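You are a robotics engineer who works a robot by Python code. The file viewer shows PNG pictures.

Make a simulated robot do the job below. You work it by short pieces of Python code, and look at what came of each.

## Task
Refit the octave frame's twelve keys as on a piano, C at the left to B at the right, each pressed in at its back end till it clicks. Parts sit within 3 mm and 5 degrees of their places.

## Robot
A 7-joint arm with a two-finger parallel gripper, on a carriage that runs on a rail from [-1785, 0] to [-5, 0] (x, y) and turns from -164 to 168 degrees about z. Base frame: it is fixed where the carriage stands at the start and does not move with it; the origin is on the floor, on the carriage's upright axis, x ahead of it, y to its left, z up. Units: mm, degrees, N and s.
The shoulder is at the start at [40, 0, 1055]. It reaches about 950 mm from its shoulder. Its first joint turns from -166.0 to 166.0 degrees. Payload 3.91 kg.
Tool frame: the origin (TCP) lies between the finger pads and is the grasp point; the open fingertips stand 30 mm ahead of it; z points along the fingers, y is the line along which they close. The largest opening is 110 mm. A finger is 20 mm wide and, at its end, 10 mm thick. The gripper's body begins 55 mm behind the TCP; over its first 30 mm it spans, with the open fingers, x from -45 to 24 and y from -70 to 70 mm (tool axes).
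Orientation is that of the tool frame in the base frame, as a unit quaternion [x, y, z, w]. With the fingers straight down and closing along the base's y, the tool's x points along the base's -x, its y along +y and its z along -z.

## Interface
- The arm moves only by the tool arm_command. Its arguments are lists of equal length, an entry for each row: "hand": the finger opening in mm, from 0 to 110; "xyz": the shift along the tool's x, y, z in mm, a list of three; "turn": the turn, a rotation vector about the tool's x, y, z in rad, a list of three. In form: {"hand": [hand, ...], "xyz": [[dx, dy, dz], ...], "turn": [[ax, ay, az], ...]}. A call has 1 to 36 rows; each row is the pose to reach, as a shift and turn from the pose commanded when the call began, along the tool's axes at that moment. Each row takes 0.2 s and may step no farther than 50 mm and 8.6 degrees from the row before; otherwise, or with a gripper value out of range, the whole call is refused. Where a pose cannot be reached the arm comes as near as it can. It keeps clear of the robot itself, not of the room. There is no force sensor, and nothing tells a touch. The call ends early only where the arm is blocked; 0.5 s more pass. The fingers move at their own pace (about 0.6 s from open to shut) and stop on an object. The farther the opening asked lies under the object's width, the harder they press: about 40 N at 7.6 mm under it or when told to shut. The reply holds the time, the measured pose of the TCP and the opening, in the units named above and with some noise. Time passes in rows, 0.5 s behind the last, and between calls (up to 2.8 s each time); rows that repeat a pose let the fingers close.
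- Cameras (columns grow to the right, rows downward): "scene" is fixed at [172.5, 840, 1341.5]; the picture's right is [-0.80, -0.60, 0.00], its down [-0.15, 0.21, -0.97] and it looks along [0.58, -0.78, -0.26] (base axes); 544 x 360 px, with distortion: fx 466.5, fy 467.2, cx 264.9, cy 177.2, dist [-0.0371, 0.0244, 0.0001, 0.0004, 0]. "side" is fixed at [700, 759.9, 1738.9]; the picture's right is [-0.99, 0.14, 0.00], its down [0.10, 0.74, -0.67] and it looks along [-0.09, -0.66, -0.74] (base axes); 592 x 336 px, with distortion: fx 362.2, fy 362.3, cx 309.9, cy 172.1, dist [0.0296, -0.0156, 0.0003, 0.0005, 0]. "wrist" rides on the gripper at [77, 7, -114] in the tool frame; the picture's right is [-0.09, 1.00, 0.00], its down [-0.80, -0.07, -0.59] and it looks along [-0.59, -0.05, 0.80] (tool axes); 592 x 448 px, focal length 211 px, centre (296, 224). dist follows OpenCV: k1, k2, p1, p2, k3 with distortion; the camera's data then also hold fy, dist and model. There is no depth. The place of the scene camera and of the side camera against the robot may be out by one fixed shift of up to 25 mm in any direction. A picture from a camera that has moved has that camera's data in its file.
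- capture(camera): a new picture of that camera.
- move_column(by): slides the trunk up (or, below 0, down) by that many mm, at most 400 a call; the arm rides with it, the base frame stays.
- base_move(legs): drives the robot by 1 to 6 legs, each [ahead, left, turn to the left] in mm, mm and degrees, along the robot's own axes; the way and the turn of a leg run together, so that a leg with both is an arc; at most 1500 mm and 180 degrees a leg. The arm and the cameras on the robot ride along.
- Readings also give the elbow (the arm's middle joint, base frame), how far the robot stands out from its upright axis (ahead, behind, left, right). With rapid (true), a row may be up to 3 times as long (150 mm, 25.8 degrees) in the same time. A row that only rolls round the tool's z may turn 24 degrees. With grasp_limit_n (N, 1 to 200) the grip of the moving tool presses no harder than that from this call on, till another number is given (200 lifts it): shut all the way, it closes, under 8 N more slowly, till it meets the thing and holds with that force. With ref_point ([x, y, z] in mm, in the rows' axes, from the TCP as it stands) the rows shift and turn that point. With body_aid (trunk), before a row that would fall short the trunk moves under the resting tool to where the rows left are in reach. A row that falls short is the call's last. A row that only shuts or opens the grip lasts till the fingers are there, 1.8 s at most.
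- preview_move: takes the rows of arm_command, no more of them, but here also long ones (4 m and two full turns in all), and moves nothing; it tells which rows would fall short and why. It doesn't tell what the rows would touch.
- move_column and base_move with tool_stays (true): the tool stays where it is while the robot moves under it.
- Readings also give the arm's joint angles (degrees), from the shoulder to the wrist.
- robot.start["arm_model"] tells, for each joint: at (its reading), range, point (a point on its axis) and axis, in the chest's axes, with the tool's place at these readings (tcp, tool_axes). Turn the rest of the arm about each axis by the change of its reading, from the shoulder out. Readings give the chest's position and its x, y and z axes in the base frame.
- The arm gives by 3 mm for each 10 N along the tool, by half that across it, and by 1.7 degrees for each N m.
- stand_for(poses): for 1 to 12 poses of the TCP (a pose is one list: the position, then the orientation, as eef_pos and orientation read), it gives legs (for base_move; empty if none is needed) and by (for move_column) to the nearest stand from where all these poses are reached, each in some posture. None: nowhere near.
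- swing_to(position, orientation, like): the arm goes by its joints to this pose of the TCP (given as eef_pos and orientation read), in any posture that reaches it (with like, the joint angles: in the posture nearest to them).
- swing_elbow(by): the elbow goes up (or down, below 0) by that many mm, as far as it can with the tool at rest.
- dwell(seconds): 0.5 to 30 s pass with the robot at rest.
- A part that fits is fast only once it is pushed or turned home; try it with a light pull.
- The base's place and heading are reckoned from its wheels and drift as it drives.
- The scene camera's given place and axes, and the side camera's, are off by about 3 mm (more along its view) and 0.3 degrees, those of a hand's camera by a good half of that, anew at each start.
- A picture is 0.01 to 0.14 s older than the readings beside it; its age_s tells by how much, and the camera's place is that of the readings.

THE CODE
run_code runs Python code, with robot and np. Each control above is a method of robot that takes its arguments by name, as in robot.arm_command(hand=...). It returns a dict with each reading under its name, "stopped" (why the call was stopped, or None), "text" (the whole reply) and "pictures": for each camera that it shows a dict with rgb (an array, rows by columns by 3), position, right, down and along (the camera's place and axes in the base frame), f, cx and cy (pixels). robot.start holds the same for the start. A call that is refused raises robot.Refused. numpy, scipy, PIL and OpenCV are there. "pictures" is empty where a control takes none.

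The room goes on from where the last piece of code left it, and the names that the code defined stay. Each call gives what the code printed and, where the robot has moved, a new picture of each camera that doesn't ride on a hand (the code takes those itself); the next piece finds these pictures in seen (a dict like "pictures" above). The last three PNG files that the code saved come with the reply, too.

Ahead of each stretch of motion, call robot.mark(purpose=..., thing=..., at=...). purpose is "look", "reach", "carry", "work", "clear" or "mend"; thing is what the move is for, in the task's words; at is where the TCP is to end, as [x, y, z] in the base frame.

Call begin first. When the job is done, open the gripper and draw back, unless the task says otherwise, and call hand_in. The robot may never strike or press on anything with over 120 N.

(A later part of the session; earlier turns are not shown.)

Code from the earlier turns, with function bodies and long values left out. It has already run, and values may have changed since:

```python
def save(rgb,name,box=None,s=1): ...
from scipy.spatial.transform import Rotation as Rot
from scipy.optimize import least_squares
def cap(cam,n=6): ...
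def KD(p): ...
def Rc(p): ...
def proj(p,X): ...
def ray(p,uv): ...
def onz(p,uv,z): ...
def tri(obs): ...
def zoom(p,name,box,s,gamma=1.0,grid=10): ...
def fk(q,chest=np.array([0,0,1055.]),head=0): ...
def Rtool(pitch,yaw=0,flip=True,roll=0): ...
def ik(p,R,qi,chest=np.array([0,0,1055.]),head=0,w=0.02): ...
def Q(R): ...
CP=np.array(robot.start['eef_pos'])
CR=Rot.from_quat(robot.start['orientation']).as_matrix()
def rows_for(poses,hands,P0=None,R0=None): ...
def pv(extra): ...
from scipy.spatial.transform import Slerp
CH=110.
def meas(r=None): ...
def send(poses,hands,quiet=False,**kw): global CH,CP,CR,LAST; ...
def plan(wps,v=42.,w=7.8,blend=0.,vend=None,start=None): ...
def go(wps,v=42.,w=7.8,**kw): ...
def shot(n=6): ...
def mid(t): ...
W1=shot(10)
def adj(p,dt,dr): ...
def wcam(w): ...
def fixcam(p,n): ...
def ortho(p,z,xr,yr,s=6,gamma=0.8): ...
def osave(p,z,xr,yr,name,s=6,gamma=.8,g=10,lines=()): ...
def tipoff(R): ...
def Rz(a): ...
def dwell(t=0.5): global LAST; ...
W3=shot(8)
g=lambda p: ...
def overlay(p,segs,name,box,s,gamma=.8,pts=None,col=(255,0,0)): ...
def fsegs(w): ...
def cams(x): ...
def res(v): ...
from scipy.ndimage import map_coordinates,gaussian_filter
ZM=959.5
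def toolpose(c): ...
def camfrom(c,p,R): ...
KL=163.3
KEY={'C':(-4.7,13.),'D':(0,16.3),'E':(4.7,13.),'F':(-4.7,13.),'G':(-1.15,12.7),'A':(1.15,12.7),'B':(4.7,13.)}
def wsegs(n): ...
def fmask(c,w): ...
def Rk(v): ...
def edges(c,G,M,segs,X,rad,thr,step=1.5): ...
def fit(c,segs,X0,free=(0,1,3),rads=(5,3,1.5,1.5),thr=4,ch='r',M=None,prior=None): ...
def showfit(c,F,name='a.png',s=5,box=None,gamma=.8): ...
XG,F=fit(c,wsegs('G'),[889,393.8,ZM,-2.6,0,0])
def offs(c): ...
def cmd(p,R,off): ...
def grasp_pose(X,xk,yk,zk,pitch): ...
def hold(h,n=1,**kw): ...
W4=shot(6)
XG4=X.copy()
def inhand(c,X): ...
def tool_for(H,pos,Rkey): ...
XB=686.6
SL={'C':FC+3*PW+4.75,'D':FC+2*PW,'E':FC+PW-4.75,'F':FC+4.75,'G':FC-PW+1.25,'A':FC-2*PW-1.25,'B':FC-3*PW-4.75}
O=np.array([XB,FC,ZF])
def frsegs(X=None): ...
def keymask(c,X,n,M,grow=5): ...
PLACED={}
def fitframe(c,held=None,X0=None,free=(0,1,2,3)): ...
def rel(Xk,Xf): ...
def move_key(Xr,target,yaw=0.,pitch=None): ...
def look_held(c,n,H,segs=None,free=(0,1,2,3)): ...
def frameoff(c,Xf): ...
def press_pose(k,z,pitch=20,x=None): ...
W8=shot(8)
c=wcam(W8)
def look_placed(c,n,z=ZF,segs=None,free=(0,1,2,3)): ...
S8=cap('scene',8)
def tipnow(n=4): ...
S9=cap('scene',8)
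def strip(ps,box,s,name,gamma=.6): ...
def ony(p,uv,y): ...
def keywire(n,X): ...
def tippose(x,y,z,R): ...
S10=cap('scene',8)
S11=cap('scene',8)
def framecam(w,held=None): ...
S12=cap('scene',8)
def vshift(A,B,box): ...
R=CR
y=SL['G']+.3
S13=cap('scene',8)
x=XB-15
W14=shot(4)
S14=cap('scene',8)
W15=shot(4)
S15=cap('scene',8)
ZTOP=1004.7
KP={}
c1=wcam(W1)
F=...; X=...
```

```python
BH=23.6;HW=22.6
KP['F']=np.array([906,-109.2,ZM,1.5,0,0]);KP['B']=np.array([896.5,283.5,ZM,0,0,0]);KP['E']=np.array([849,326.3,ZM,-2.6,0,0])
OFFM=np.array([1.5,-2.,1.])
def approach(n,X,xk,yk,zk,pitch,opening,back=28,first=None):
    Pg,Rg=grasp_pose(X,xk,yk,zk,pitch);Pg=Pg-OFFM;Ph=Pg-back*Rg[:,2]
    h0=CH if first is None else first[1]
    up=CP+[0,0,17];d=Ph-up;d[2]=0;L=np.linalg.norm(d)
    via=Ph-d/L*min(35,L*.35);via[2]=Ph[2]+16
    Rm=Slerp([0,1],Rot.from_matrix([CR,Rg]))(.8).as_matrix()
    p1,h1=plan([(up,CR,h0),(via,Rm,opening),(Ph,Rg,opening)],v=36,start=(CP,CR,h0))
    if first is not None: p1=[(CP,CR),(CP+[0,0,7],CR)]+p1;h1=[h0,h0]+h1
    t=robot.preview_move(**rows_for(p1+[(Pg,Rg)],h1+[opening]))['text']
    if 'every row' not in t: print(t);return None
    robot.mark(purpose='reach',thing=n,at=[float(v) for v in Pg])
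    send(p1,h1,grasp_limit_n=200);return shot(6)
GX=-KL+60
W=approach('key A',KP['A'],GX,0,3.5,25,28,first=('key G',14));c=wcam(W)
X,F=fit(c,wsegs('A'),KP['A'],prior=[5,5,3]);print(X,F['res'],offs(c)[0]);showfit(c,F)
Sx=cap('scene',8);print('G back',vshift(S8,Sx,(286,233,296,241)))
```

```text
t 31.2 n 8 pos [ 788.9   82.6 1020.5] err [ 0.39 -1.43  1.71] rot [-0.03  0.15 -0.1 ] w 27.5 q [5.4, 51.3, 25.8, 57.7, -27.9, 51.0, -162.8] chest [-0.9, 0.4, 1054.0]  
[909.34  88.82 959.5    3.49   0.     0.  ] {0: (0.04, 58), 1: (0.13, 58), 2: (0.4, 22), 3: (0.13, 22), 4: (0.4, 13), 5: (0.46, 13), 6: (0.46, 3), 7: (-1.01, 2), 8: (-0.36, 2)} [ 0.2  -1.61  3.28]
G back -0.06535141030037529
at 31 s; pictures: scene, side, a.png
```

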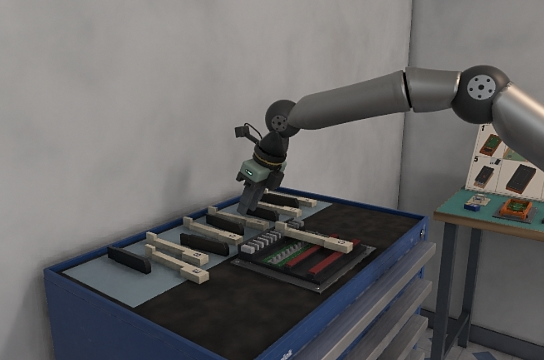

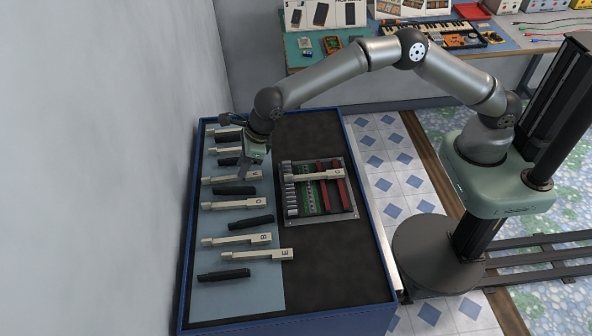

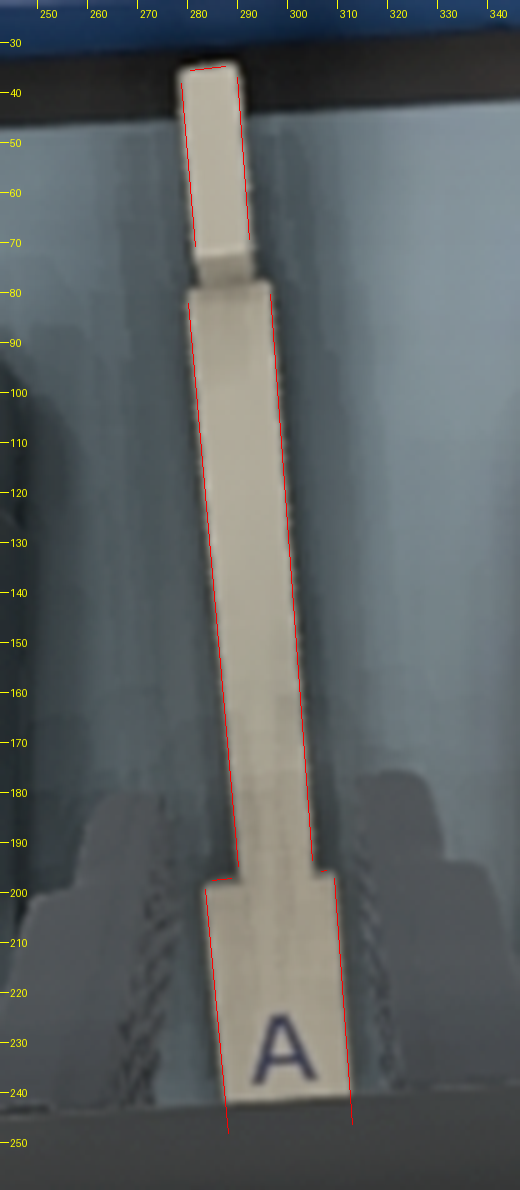

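```python
WA=W;XA=X.copy();S16=cap('scene',16)
strip([S8,S9,S15,S16],(270,216,300,246),14,'a.png',.6)
for nm,Sx in(('S8',S8),('S9',S9),('S12',S12),('S13',S13),('S14',S14),('S15',S15),('S16',S16)):
    a=Sx['rgb'].astype(float).mean(2)
    print(nm,[round(vshift(S8,Sx,b),2) for b in((286,233,296,241),(298,236,308,245),(310,239,320,248),(338,240,350,255),(290,226,304,234))],a[233:241,288].round())
```

```text
S8 [np.float64(0.0), np.float64(0.0), np.float64(0.0), np.float64(0.0), np.float64(0.0)] [77. 74. 77. 52. 10.  7.  7. 11.]
S9 [np.float64(0.44), np.float64(0.27), np.float64(0.18), np.float64(-0.02), np.float64(0.35)] [77. 72. 75. 71. 24.  4.  6. 12.]
S12 [np.float64(0.11), np.float64(0.07), np.float64(0.01), np.float64(-0.1), np.float64(0.07)] [73. 69. 72. 51. 11.  6.  8. 11.]
S13 [np.float64(0.43), np.float64(0.29), np.float64(0.18), np.float64(-0.02), np.float64(0.38)] [77. 73. 75. 71. 24.  4.  7. 12.]
S14 [np.float64(0.44), np.float64(0.33), np.float64(0.19), np.float64(0.01), np.float64(0.34)] [72. 69. 70. 67. 23.  4.  7. 12.]
S15 [np.float64(0.42), np.float64(0.25), np.float64(0.16), np.float64(-0.08), np.float64(0.31)] [72. 69. 70. 67. 22.  4.  6. 12.]
S16 [np.float64(-0.06), np.float64(-0.09), np.float64(-0.17), np.float64(-0.18), np.float64(-0.06)] [77. 74. 78. 50. 10.  6.  7. 12.]
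at 31 s; pictures: a.png
```

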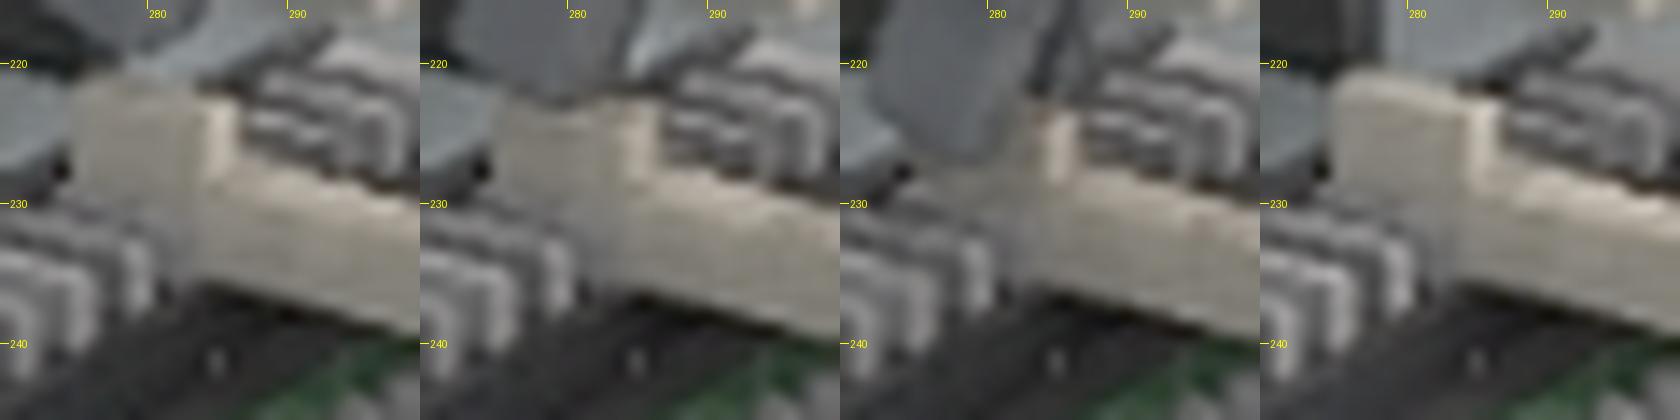

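```python
def fitmat(c,n,X0,segs=None,**kw):
    X,F=fit(c,segs or wsegs(n),X0,prior=[6,6,3],**kw)
    X,F=fit(c,segs or wsegs(n),X,free=(0,1,2,3),rads=(1.5,1.5),prior=[6,6,1.,3],**{k:v for k,v in kw.items() if k!='rads'})
    print(n,X,F['res']);return X,F
def grasp(n,c,X,xk,zk,pitch,opening,close,segs=None,yk=0,**kw):
    off=offs(c);Pg,Rg=cmd(*grasp_pose(X,xk,yk,zk,pitch),off)
    lat=Pg-CP-Rg[:,2]*((Pg-CP)@Rg[:,2]);print('lateral fix',lat)
    robot.mark(purpose='reach',thing='key '+n,at=[float(v) for v in Pg])
    d=(Pg-CP)@Rg[:,2]
    wp=[(Pg-Rg[:,2]*d*.62,Rg,opening),(Pg,Rg,opening)]
    p1,h1=plan(wp,v=13)
    send(p1+[(Pg,Rg)],h1+[close],grasp_limit_n=200)
    w=shot(6);c2=wcam(w)
    X0=X.copy();X0[:3]+=offs(c2)[0]-off[0]
    X2,F=fitmat(c2,n,X0,segs,**kw)
    H=inhand(c2,X2);p,R=toolpose(c2)
    print('tip in key frame',Rk(X2[3:6]).T@(p+tipoff(R)-X2[:3]))
    return w,c2,X2,F,H
X,F=fitmat(c,'A',XA)
w,c,X,F,H=grasp('A',c,X,GX,3.8,25,26,4)
showfit(c,F)
```

```text
A [908.65  88.71 961.34   3.48   0.     0.  ] {0: (-0.04, 58), 1: (0.06, 58), 2: (0.26, 21), 3: (0.01, 21), 4: (0.33, 13), 5: (0.38, 13), 6: (-0.16, 3), 7: (-0.05, 2), 8: (0.62, 2)}
lateral fix [ 1.06 -0.95  0.47]
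t 32.8 n 5 pos [802.9  81.4 994. ] err [ 1.16 -2.43  0.72] rot [-0.29 -0.2  -0.56] w 11.5 q [4.6, 54.8, 25.0, 55.2, -28.9, 49.4, -162.8] chest [-0.7, 0.4, 1054.0]  
A [909.12  88.12 960.62   3.56   0.     0.  ] {0: (-0.01, 37), 1: (-0.04, 37), 4: (0.3, 13), 5: (0.55, 13), 6: (0.0, 3)}
tip in key frame [-102.31    0.34    3.02]
at 33 s; pictures: scene, side, a.png
```

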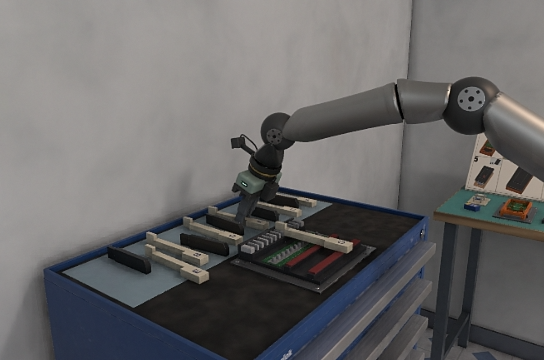

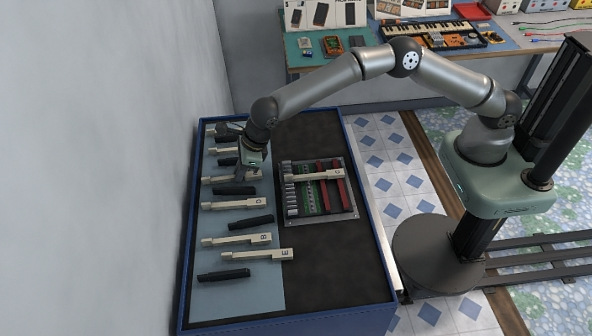

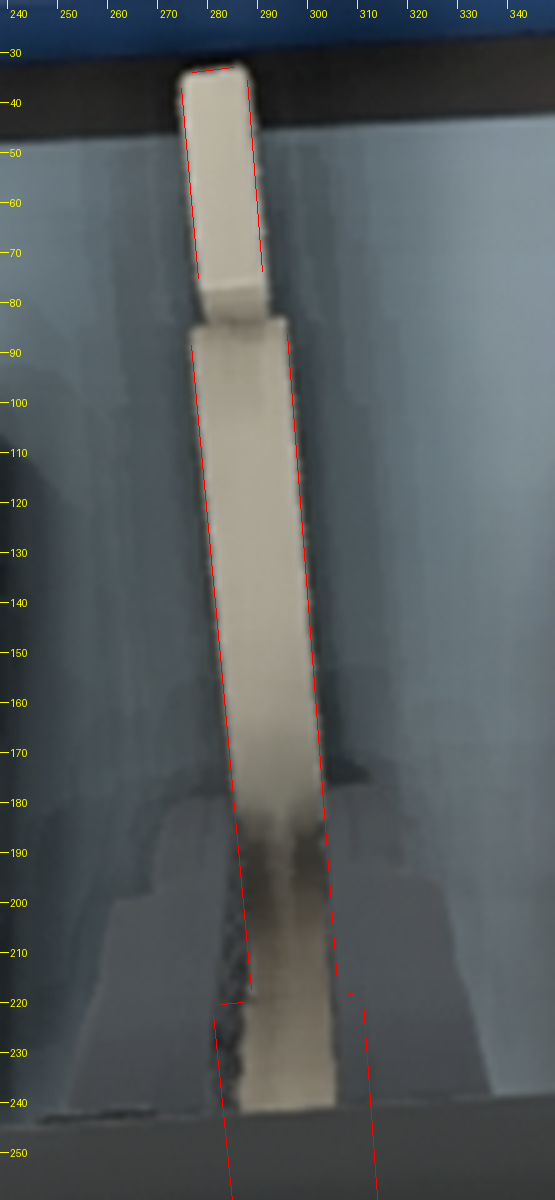

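```python
OFFF=np.array([.6,-1.4,1.])
def carry(n,slot,H,zh=997.,dx=-1.5,zfly=1014.,segs=None):
    Pt,Rt=tool_for(H,[XB+dx,SL[slot],zh],np.eye(3));Pt=Pt-OFFF
    robot.mark(purpose='carry',thing='key '+n,at=[float(v) for v in Pt-[0,0,zh-981]])
    zf=Pt[2]+zfly-zh;d=Pt-CP;d[2]=0;L=np.linalg.norm(d);u=d/L
    a=CP+[0,0,18];b=CP+u*14;b[2]=CP[2]+40;b2=CP+u*45;b2[2]=zf;e=Pt-u*32;e[2]=zf;f=Pt-u*6;f[2]=Pt[2]+.55*(zf-Pt[2])
    sl=Slerp([0,1],Rot.from_matrix([CR,Rt]))
    p1,h1=plan([(a,CR,CH),(b,CR,CH),(b2,sl(.2).as_matrix(),CH),(e,Rt,CH),(f,Rt,CH),(Pt,Rt,CH)],v=30)
    t=robot.preview_move(**rows_for(p1,h1))['text']
    if 'every row' not in t: print(t);return None
    send(p1,h1);return shot(8)
def look_held(c,n,H,segs=None,show=True,**kw):
    p,R=toolpose(c);Xp=np.r_[p+R@H[0],Rot.from_matrix(R@H[1]).as_euler('ZYX',degrees=True)]
    Xk,Fk=fit(c,segs or wsegs(n),Xp,free=(0,1,3),rads=(2.5,1.5,1.5),prior=[3,3,3],**kw);Xf,Ff=fitframe(c,(n,Xk))
    print('moved in hand',Xk-Xp,'frame',Xf-np.r_[O,0,0,0],'off',frameoff(c,Xf)[0]);print(' key res',Fk['res'])
    Xr=rel(Xk,Xf);print(' rel',Xr)
    if show: overlay(c,Ff['segs'][:13]+Fk['segs'],'a.png',(130,0,460,250),5,.7)
    return Xr,Xk,Xf,Fk,Ff
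PLACED['G']=np.array([XB-.4,SL['G']+.3,981,0,0,0])
w=carry('A','A',H);c=wcam(w)
Xr,Xk,Xf,Fk,Ff=look_held(c,'A',H);print(SL['A'],Ff['res'])
Xg,Fg=fit(c,wsegs('G'),PLACED['G']+Xf-np.r_[O,0,0,0],prior=[3,3,3]);print('G',rel(Xg,Xf),Fg['res'])
```

```text
t 35.3 n 10 pos [ 578.2  101.7 1032. ] err [-0.12 -1.06  1.59] rot [-0.11  0.05 -0.02] w 11.5 q [6.0, 19.3, 22.6, 109.4, -27.7, 30.6, -144.6] chest [-0.0, -0.7, 1055.3]  
moved in hand [-0.21 -0.08  0.   -0.1   0.    0.  ] frame [-0.82 -0.16  0.06  0.12  0.    0.  ] off [ 0.78 -1.44  0.83]
 key res {0: (0.13, 37), 1: (0.1, 37), 4: (0.13, 13), 5: (0.59, 13), 6: (-0.07, 3)}
 rel [685.06 100.39 996.83  -0.25   0.01  -0.21]
100.9 {0: (-0.09, 13), 1: (0.63, 13), 2: (-0.03, 13), 3: (-0.4, 13), 4: (-0.88, 3), 5: (-0.83, 4), 6: (0.21, 98), 7: (-0.86, 67), 8: (-0.16, 63), 11: (-0.29, 83), 12: (-0.21, 100), 13: (-0.42, 12), 14: (-0.28, 12), 15: (-0.57, 12), 16: (-0.38, 12), 17: (-0.24, 12), 18: (-0.71, 12), 19: (0.23, 12), 20: (-0.43, 12), 21: (0.08, 12), 22: (-0.54, 12), 23: (0.25, 12), 24: (-0.6, 12), 29: (0.72, 6), 32: (1.07, 5), 33: (-0.82, 12), 34: (0.87, 12)}
G [686.68 127.59 981.     0.52   0.     0.  ] {0: (-0.2, 46), 1: (-0.33, 38), 4: (-0.13, 8), 5: (0.09, 13), 6: (0.01, 3)}
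at 35 s; pictures: scene, side, a.png
```

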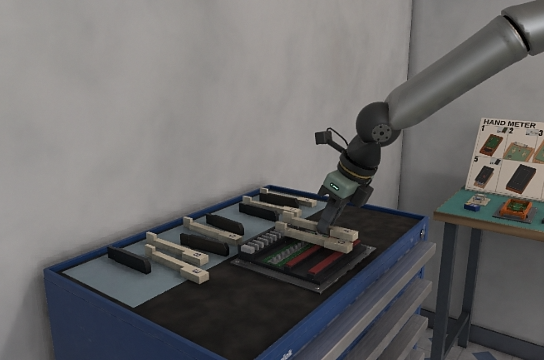

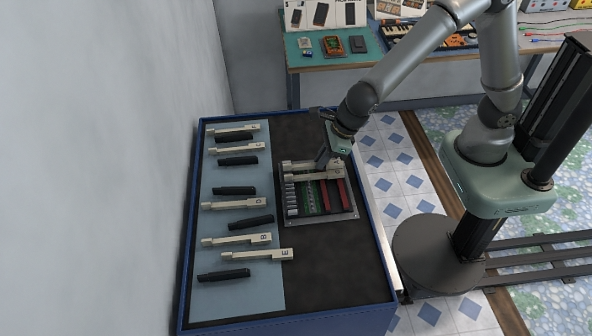

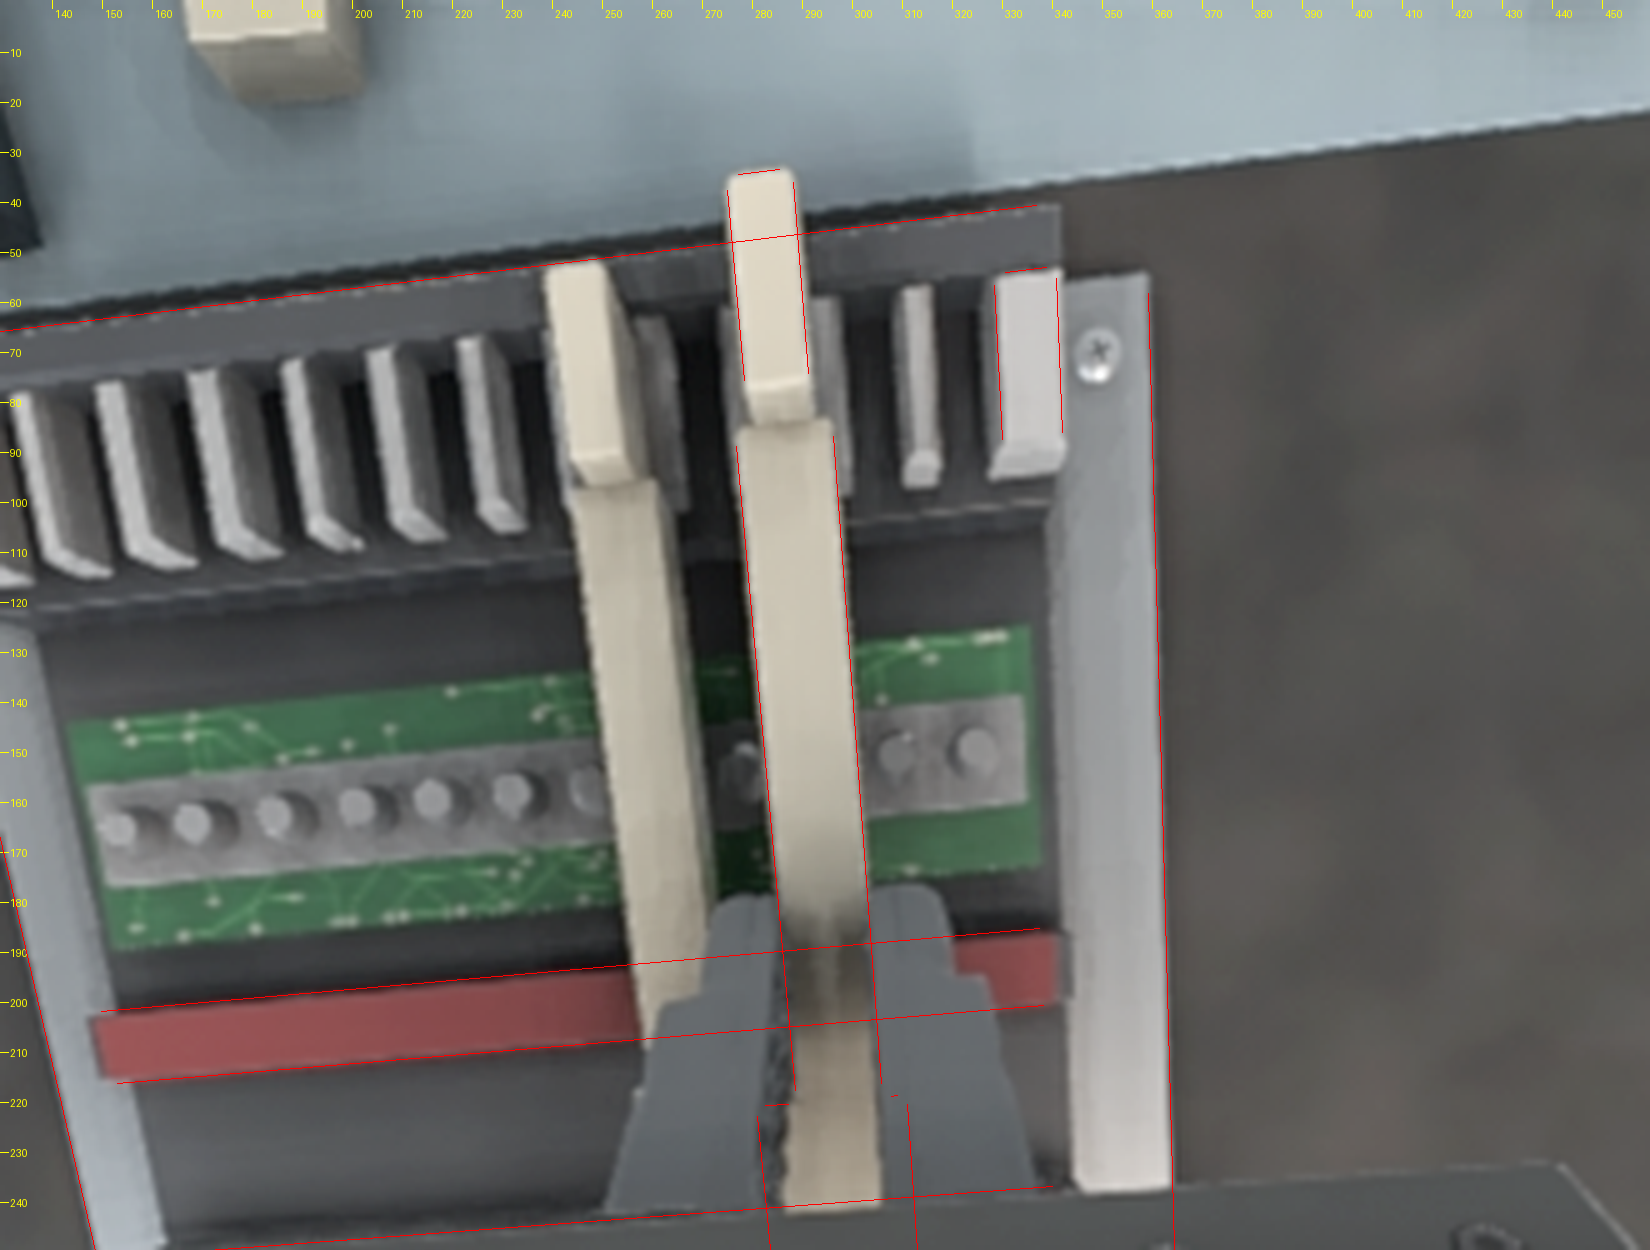

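```python
def insert(n,slot,Xr,H,yaw=0.,dy=0.,zend=981.,segs=None,**kw):
    y=SL[slot]+dy
    Pa,Ra=move_key(Xr,[XB-1.3,y,Xr[2]-2],yaw);Pb,Rb=move_key(Xr,[XB-1.1,y,zend+4],yaw);Pc,Rc_=move_key(Xr,[XB-.5,y,zend],yaw)
    print('fix',Pa-CP)
    send([(Pa,Ra),((Pa+Pb)/2,Rb),(Pb,Rb),(Pc,Rc_)],[CH]*4)
    w=shot(6);c=wcam(w);return (w,c)+look_held(c,n,H,segs,**kw)
w,c,Xr,Xk,Xf,Fk,Ff=insert('A','A',Xr,H,yaw=.35)
Xg,Fg=fit(c,wsegs('G'),PLACED['G']+Xf-np.r_[O,0,0,0],prior=[3,3,3]);print('G',rel(Xg,Xf),Fg['res'])
```

```text
fix [ 0.22 -0.6  -2.  ]
t 36.5 n 4 pos [ 579.6  101.3 1026.2] err [ 0.26 -0.86 11.62] rot [ 0.29 -0.67 -0.3 ] w 11.9 q [6.1, 19.8, 22.5, 110.0, -28.3, 28.7, -144.3] chest [-1.3, -1.1, 1056.3]  
moved in hand [ 0.23 -1.39  0.   -0.89  0.    0.  ] frame [ 0.02  0.94 -0.41  0.18  0.    0.  ] off [ 0.67 -1.2  10.83]
 key res {0: (-0.04, 35), 1: (-0.16, 36), 4: (-0.4, 10), 5: (0.0, 11)}
 rel [686.84  99.67 992.36  -0.69  -0.73   0.32]
G [685.62 127.13 981.     0.38   0.     0.  ] {0: (-0.18, 45), 1: (-0.35, 36), 4: (-0.46, 10), 5: (-0.1, 13), 6: (-0.05, 3)}
at 36 s; pictures: scene, side, a.png
```

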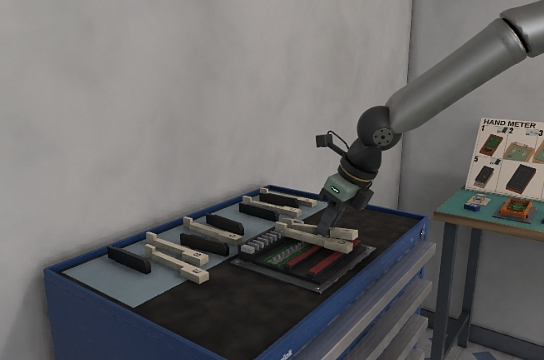

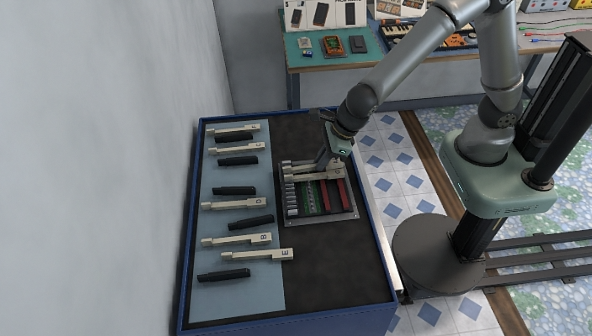

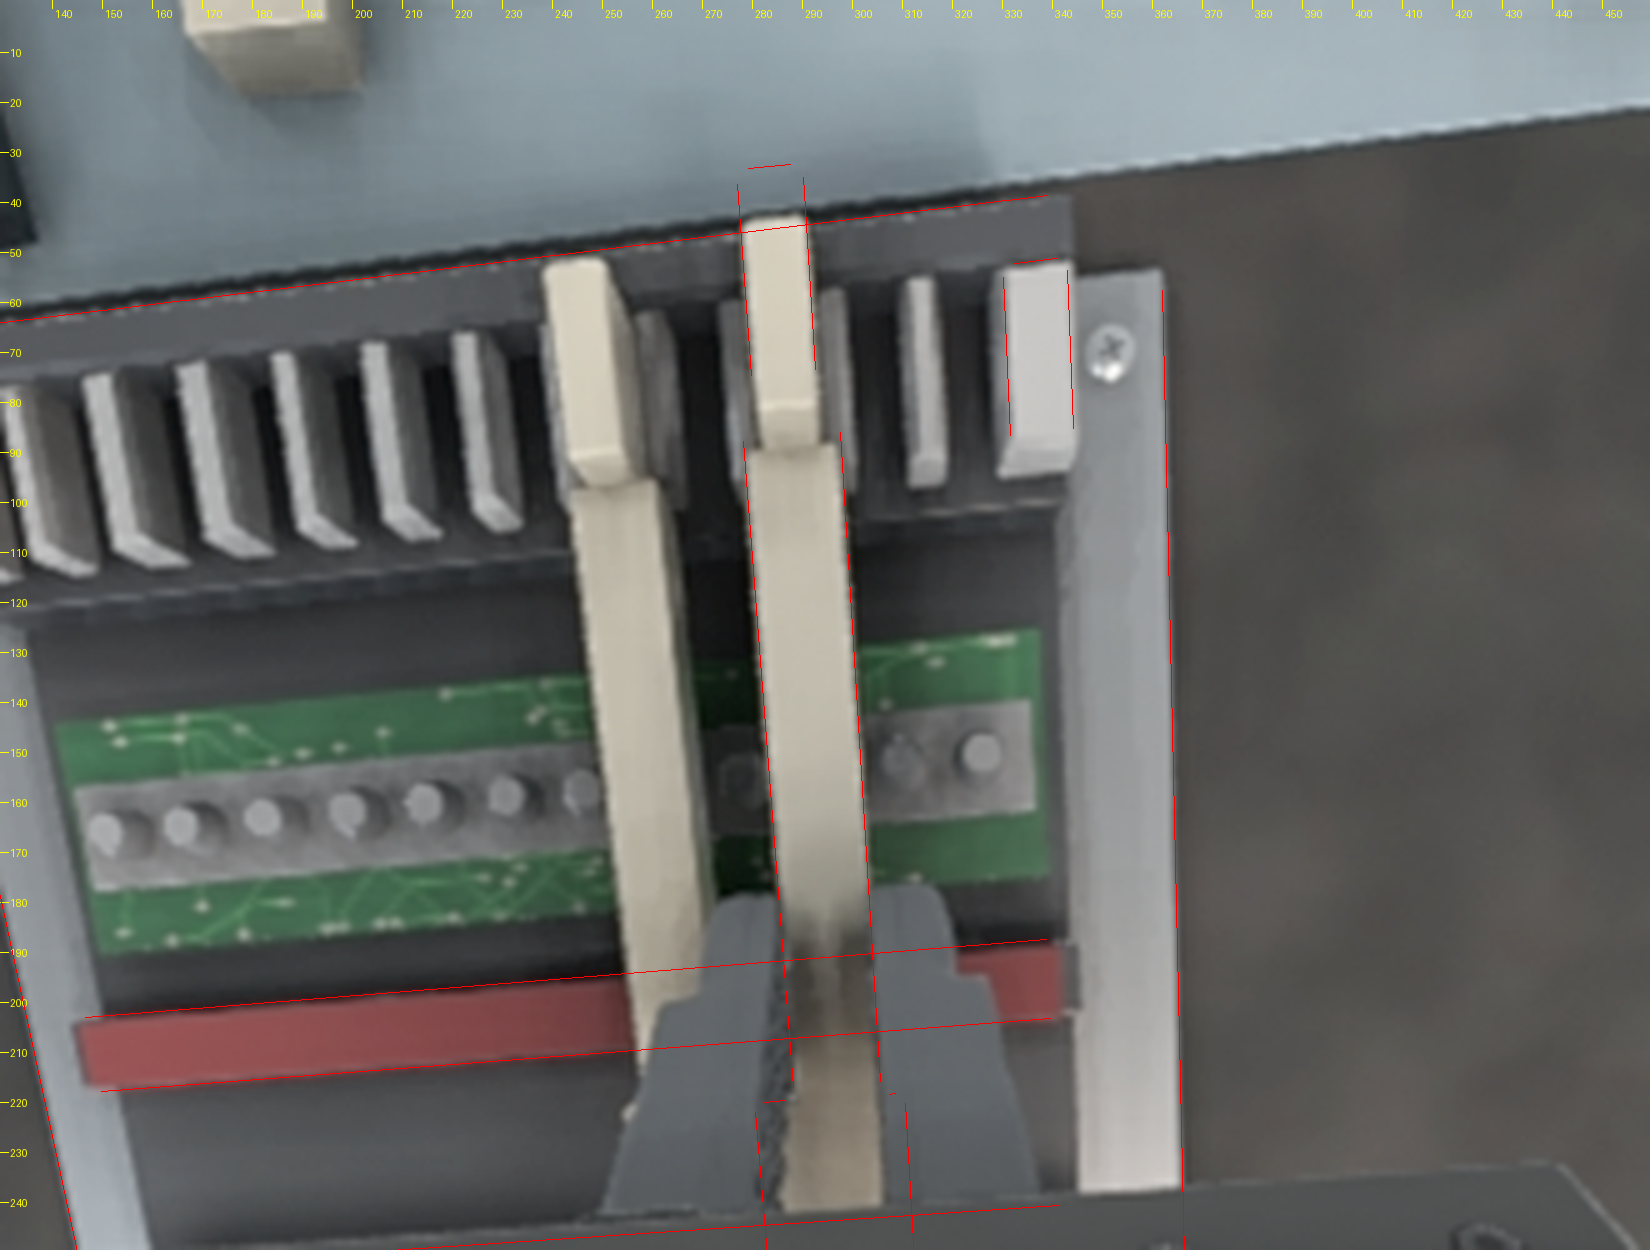

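```python
S17=cap('scene',10);D17=cap('side',10)
cf,_=framecam(w,('A',Xk))
for X0 in([686,100,985,0,3,0],[686,100,983,0,5,0]):
    Xa,Fa=fit(cf,wsegs('A'),X0,free=(0,1,2,3,4),rads=(5,3,1.5,1.5),prior=[1,3,5,3,5]);print(Xa,Fa['res'])
cs=fixcam(S17,'S');cd=fixcam(D17,'D')
zoom(S17,'a.png',(270,195,375,265),15,.6)
zoom(D17,'b.png',(275,150,355,190),20,.6)
osave(cf,994.6,(540,700),(80,150),'c.png',9,.7,g=5)
```

```text
[683.27  99.9  985.1   -0.5    4.78   0.  ] {0: (0.13, 36), 1: (-0.02, 36), 4: (-0.14, 13), 5: (0.19, 13), 6: (-0.05, 3)}
[683.35  99.92 984.45  -0.47   5.56   0.  ] {0: (0.12, 36), 1: (-0.04, 36), 4: (-0.11, 13), 5: (0.22, 13), 6: (-0.05, 3)}
at 36 s; pictures: a.png, b.png, c.png
```

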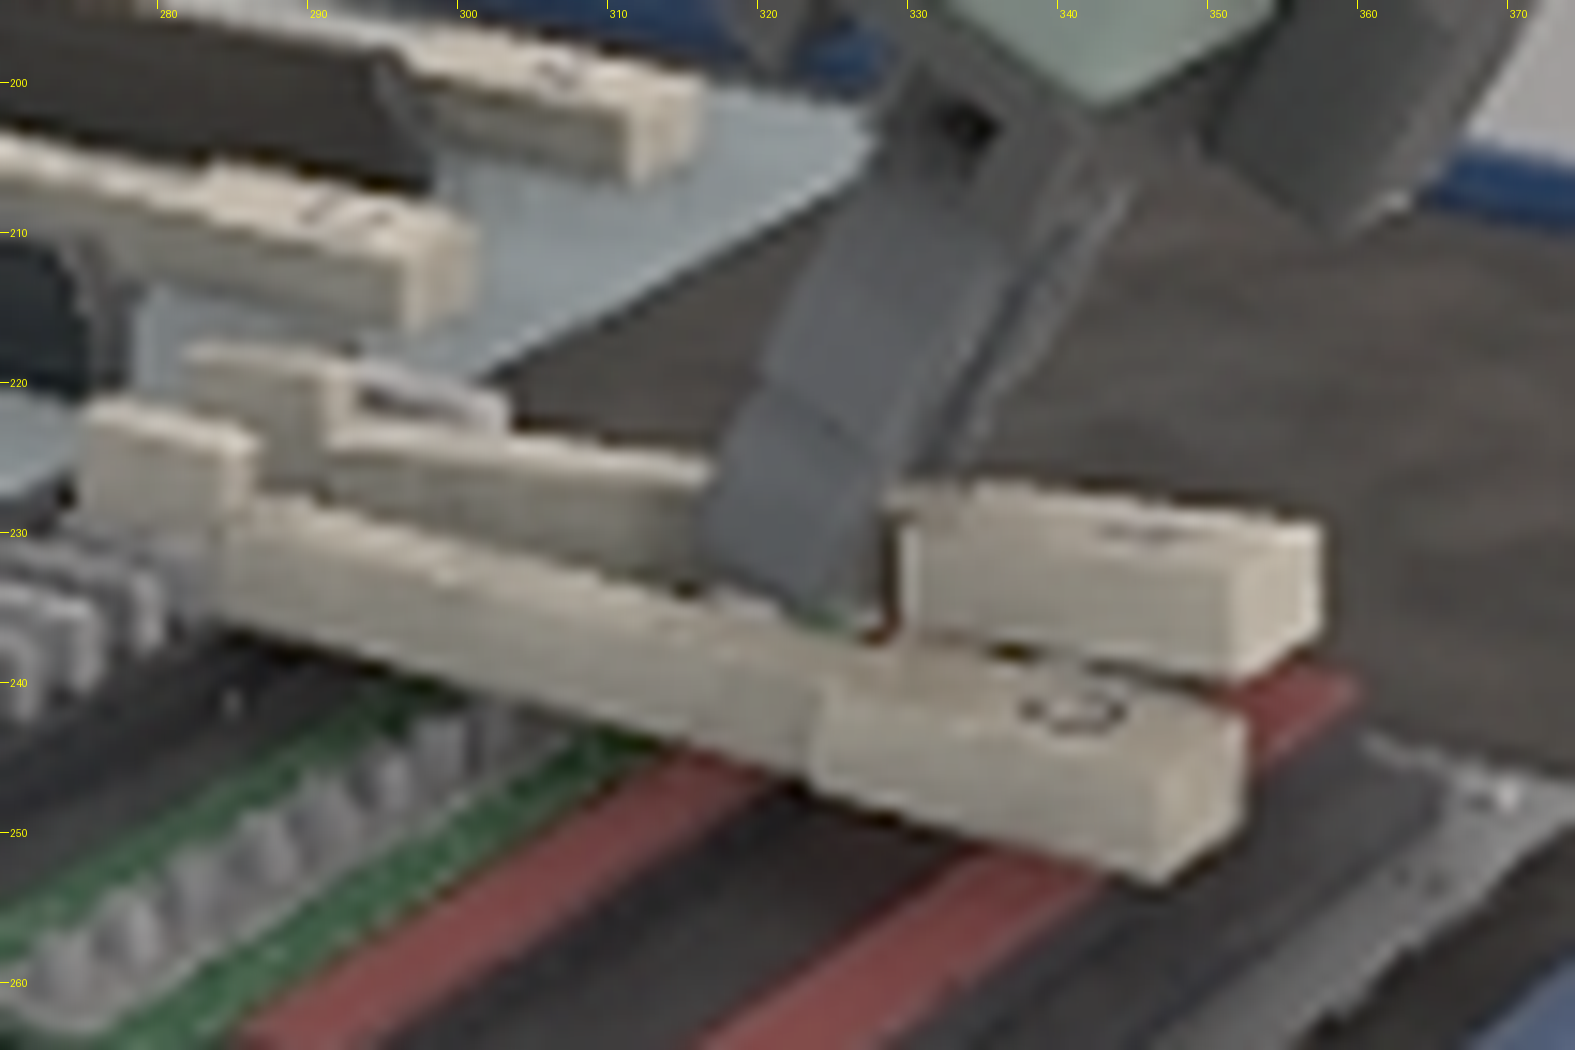

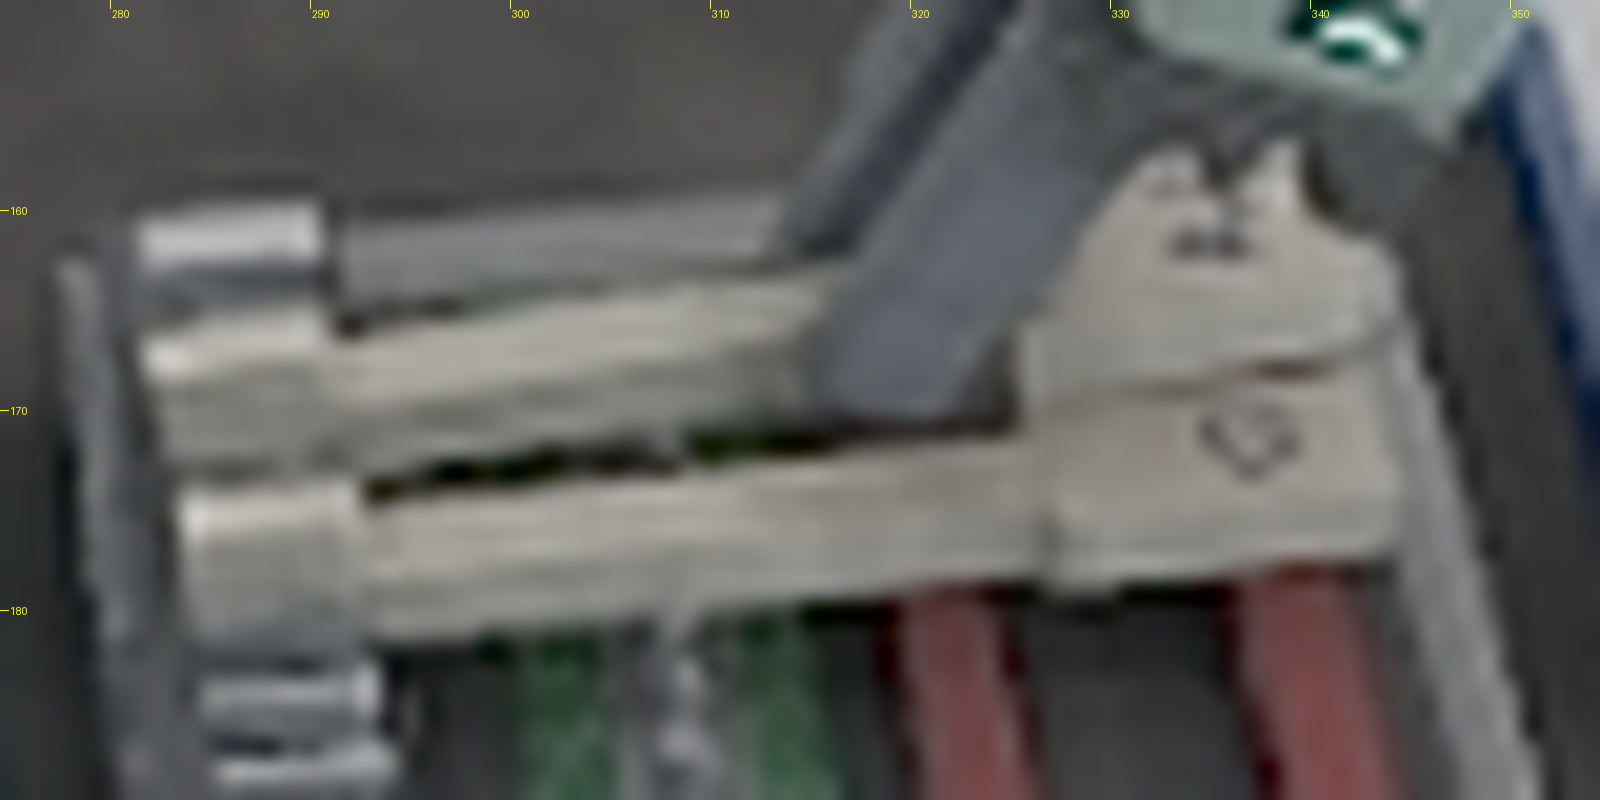

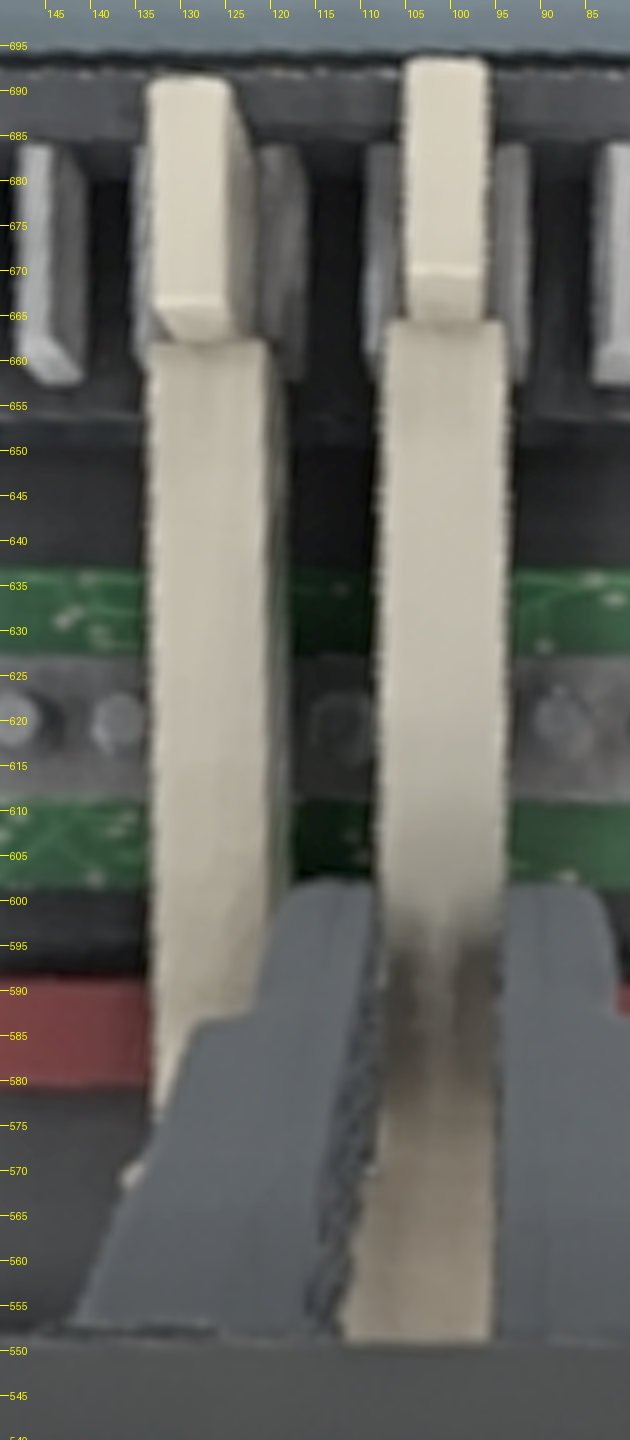

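```python
print(ony(cs,[(351.8,239.8),(351.8,232),(329.8,236.5),(329.8,229.3)],114),ony(cs,[(291.5,224.3)],106.7))
KEY['G']=(-1.45,13.);KEY['A']=(1.45,13.);HW=22.8
for k in 'CF':KEY[k]=(-4.9,13.)
for k in 'EB':KEY[k]=(4.9,13.)
SL.update({'C':224.8,'C#':211.3,'D':196.5,'D#':181.8,'E':168.2,'F':154.2,'F#':140.8,'G':127.2,'G#':113.8,'A':100.4,'A#':87.1,'B':73.7})
robot.mark(purpose='mend',thing='key A',at=[float(v) for v in CP+[0,-2,10]])
P0=CP.copy();R1=Rz(.9)@CR
send([(P0+[0,0,6],CR),(P0+[0,0,10.3],CR),(P0+[0,-1.9,10.3],R1)],[CH]*3)
w=shot(8);c=wcam(w);cf,Ff=framecam(w,('A',Xk))
Xa,Fa=fit(cf,wsegs('A'),[683.3,100,983.5,.5,6,0],free=(0,1,2,3,4),rads=(5,3,1.5,1.5),prior=[1,3,1,3,.7]);print(Xa,Fa['res'])
p,R=toolpose(cf);print(p-CP,np.degrees(Rot.from_matrix(R@CR.T).as_rotvec()))
S18=cap('scene',10);cs=fixcam(S18,'S')
overlay(cs,keywire('A',Xa),'a.png',(270,205,375,265),15,.6)
overlay(cf,Fa['segs'],'b.png',(200,20,380,250),5,.7)
```

```text
[[ 523.89  114.    999.26]
 [ 524.68  114.   1014.46]
 [ 569.74  114.    994.84]
 [ 570.31  114.   1009.33]] [[661.76 106.7  996.91]]
t 37.3 n 3 pos [ 579.2   98.5 1027.2] err [-0.14 -1.76  2.32] rot [-0.1  -0.55  0.01] w 11.8 q [7.1, 19.6, 23.2, 110.2, -27.8, 28.8, -146.3] chest [0.2, 0.8, 1055.4]  
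[682.87 100.31 984.97   0.9    6.22   0.  ] {0: (0.04, 36), 1: (0.02, 36), 4: (0.03, 13), 5: (0.24, 13), 6: (-0.03, 3)}
[ 0.39 -1.19  1.45] [-0.07 -0.68 -0.2 ]
at 37 s; pictures: scene, side, a.png, b.png
```

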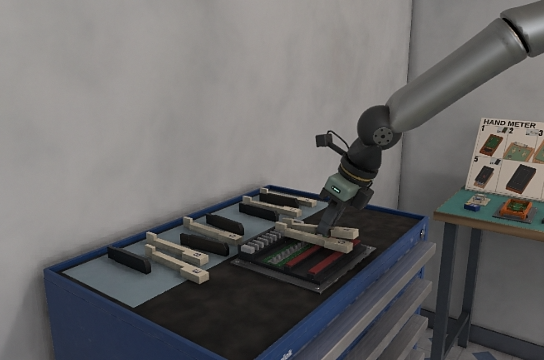

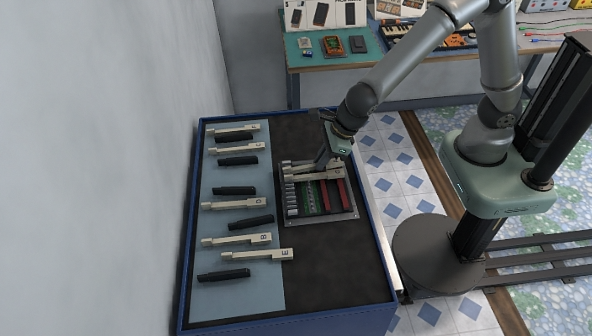

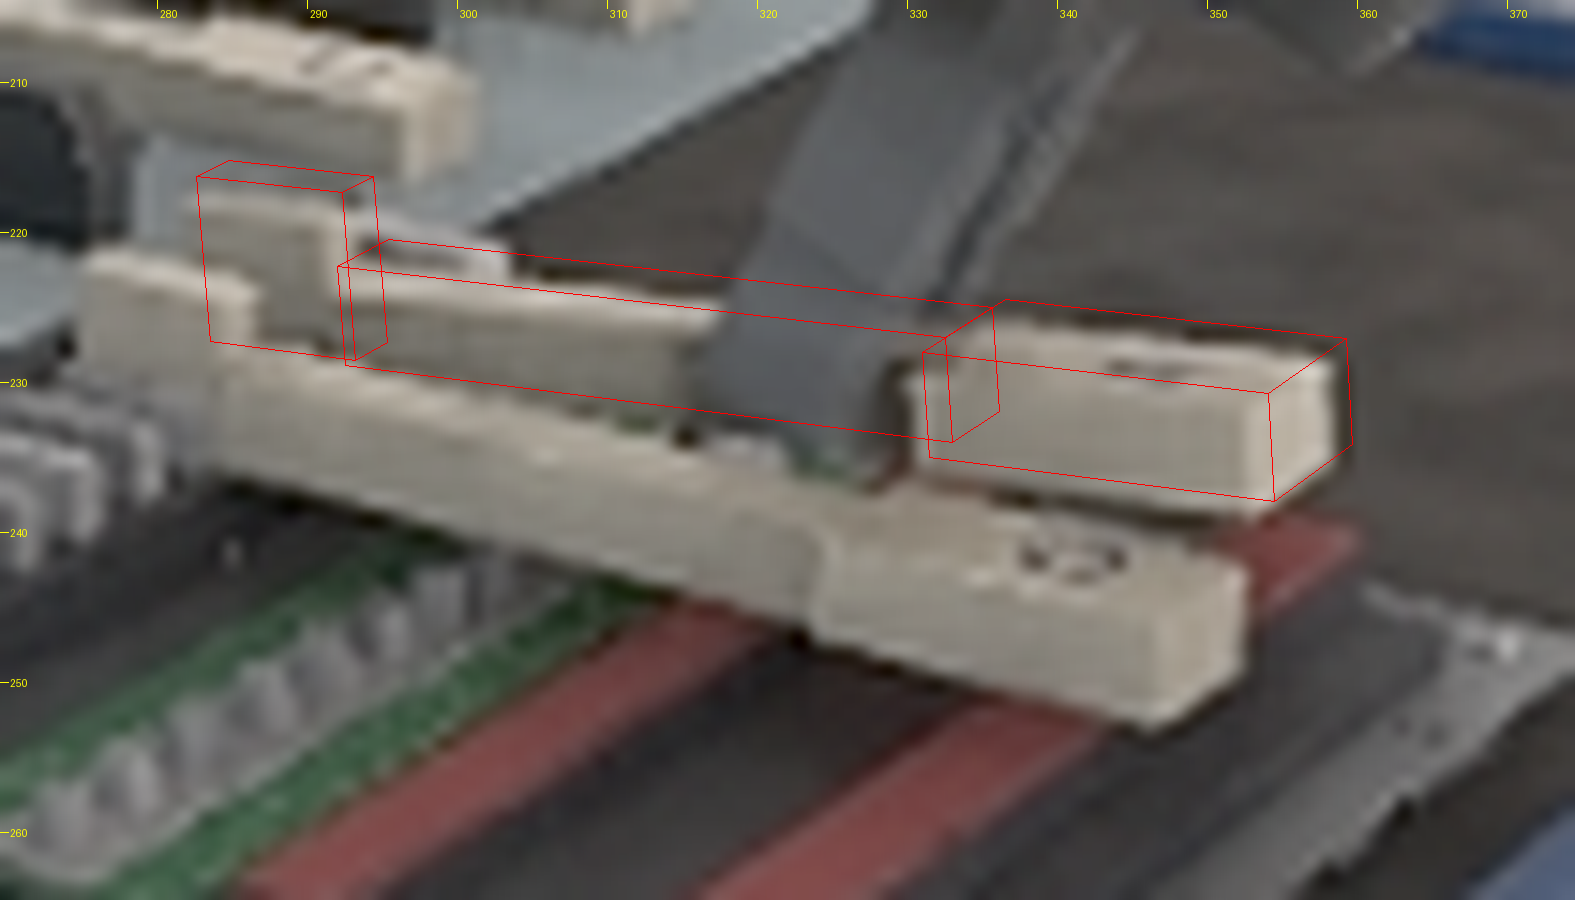

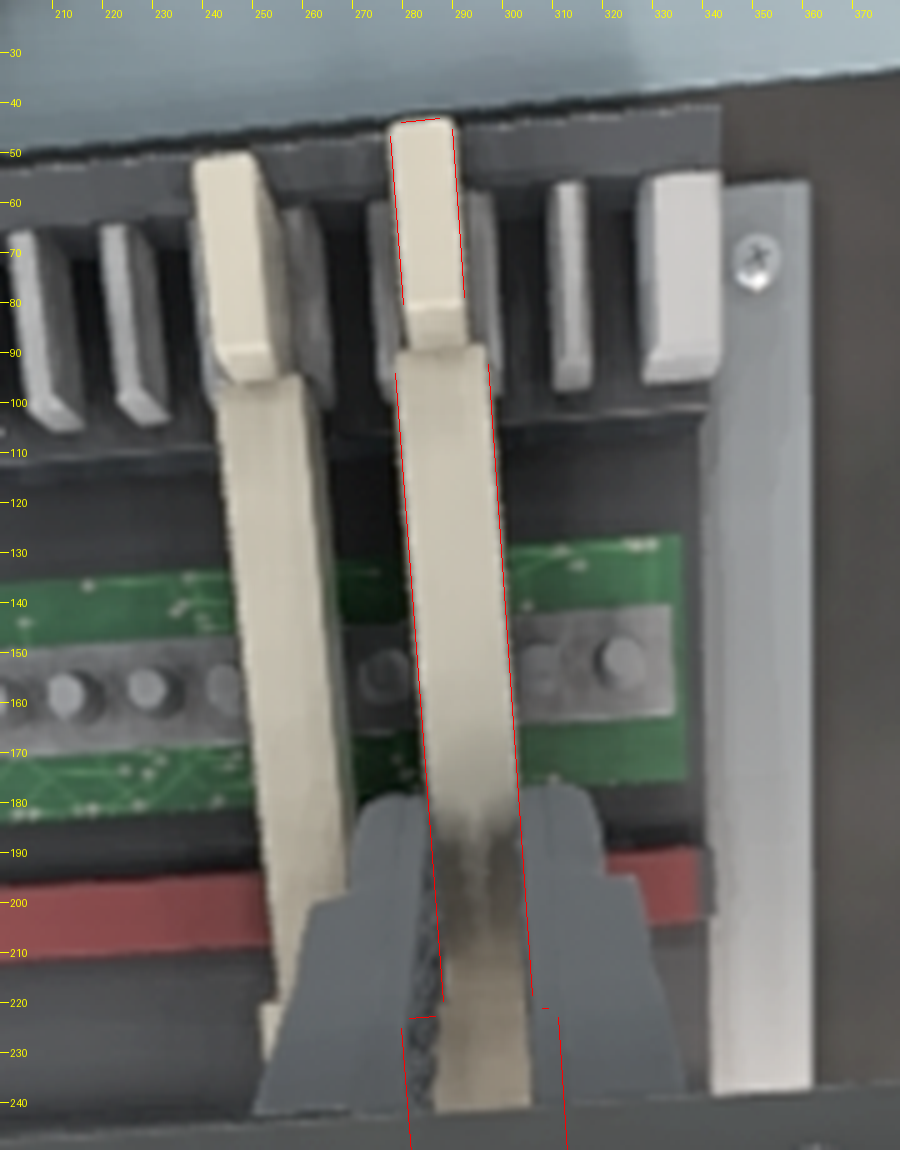

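```python
Xr=np.array([684.7,100.3,980.3,.9,7.2,0])
ps=[move_key(Xr,[684.7+1.2*t,100.3,980.3+1.0*t],yaw=.9-(.3 if t==1 else 0),pitch=7.2*(1-t)) for t in(.3,.62,.88,1)]
print(ps[-1][0]-CP)
send(ps,[CH]*4)
w=shot(8);c=wcam(w);cf,Ff=framecam(w,('A',Xk))
Xa,Fa=fit(cf,wsegs('A'),[686,100.3,981.3,.5,0,0],free=(0,1,3),rads=(5,3,1.5,1.5),prior=[3,3,3]);print(Xa,Fa['res'])
Xg,Fg=fit(cf,wsegs('G'),PLACED['G'],prior=[3,3,3]);print('G',Xg,Fg['res'])
p,R=toolpose(cf);print(p-CP,np.degrees(Rot.from_matrix(R@CR.T).as_rotvec()))
S19=cap('scene',10);cs=fixcam(S19,'S')
overlay(cs,keywire('A',Xa),'a.png',(270,205,375,265),15,.6)
overlay(cf,Fa['segs'],'b.png',(200,20,380,250),5,.7)
```

```text
[ -3.56   0.5  -12.55]
t 38.6 n 4 pos [ 576.   100.3 1012.6] err [ 0.21 -0.46  0.27] rot [ 0.13 -0.11 -0.21] w 11.8 q [-0.6, 17.9, 14.5, 116.2, -39.3, 17.9, -133.0] chest [0.2, 0.9, 1055.6]  
[686.48 100.47 981.3    0.63   0.     0.  ] {0: (0.29, 38), 1: (0.22, 38), 4: (0.12, 13), 5: (0.26, 13), 6: (-0.01, 3)}
G [685.74 127.39 981.     0.45   0.     0.  ] {0: (-0.16, 52), 1: (-0.25, 44), 4: (-0.21, 13), 5: (0.17, 12), 6: (0.04, 3)}
[ 0.74 -1.18  1.88] [-0.01 -0.18 -0.3 ]
at 39 s; pictures: scene, side, a.png, b.png
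```

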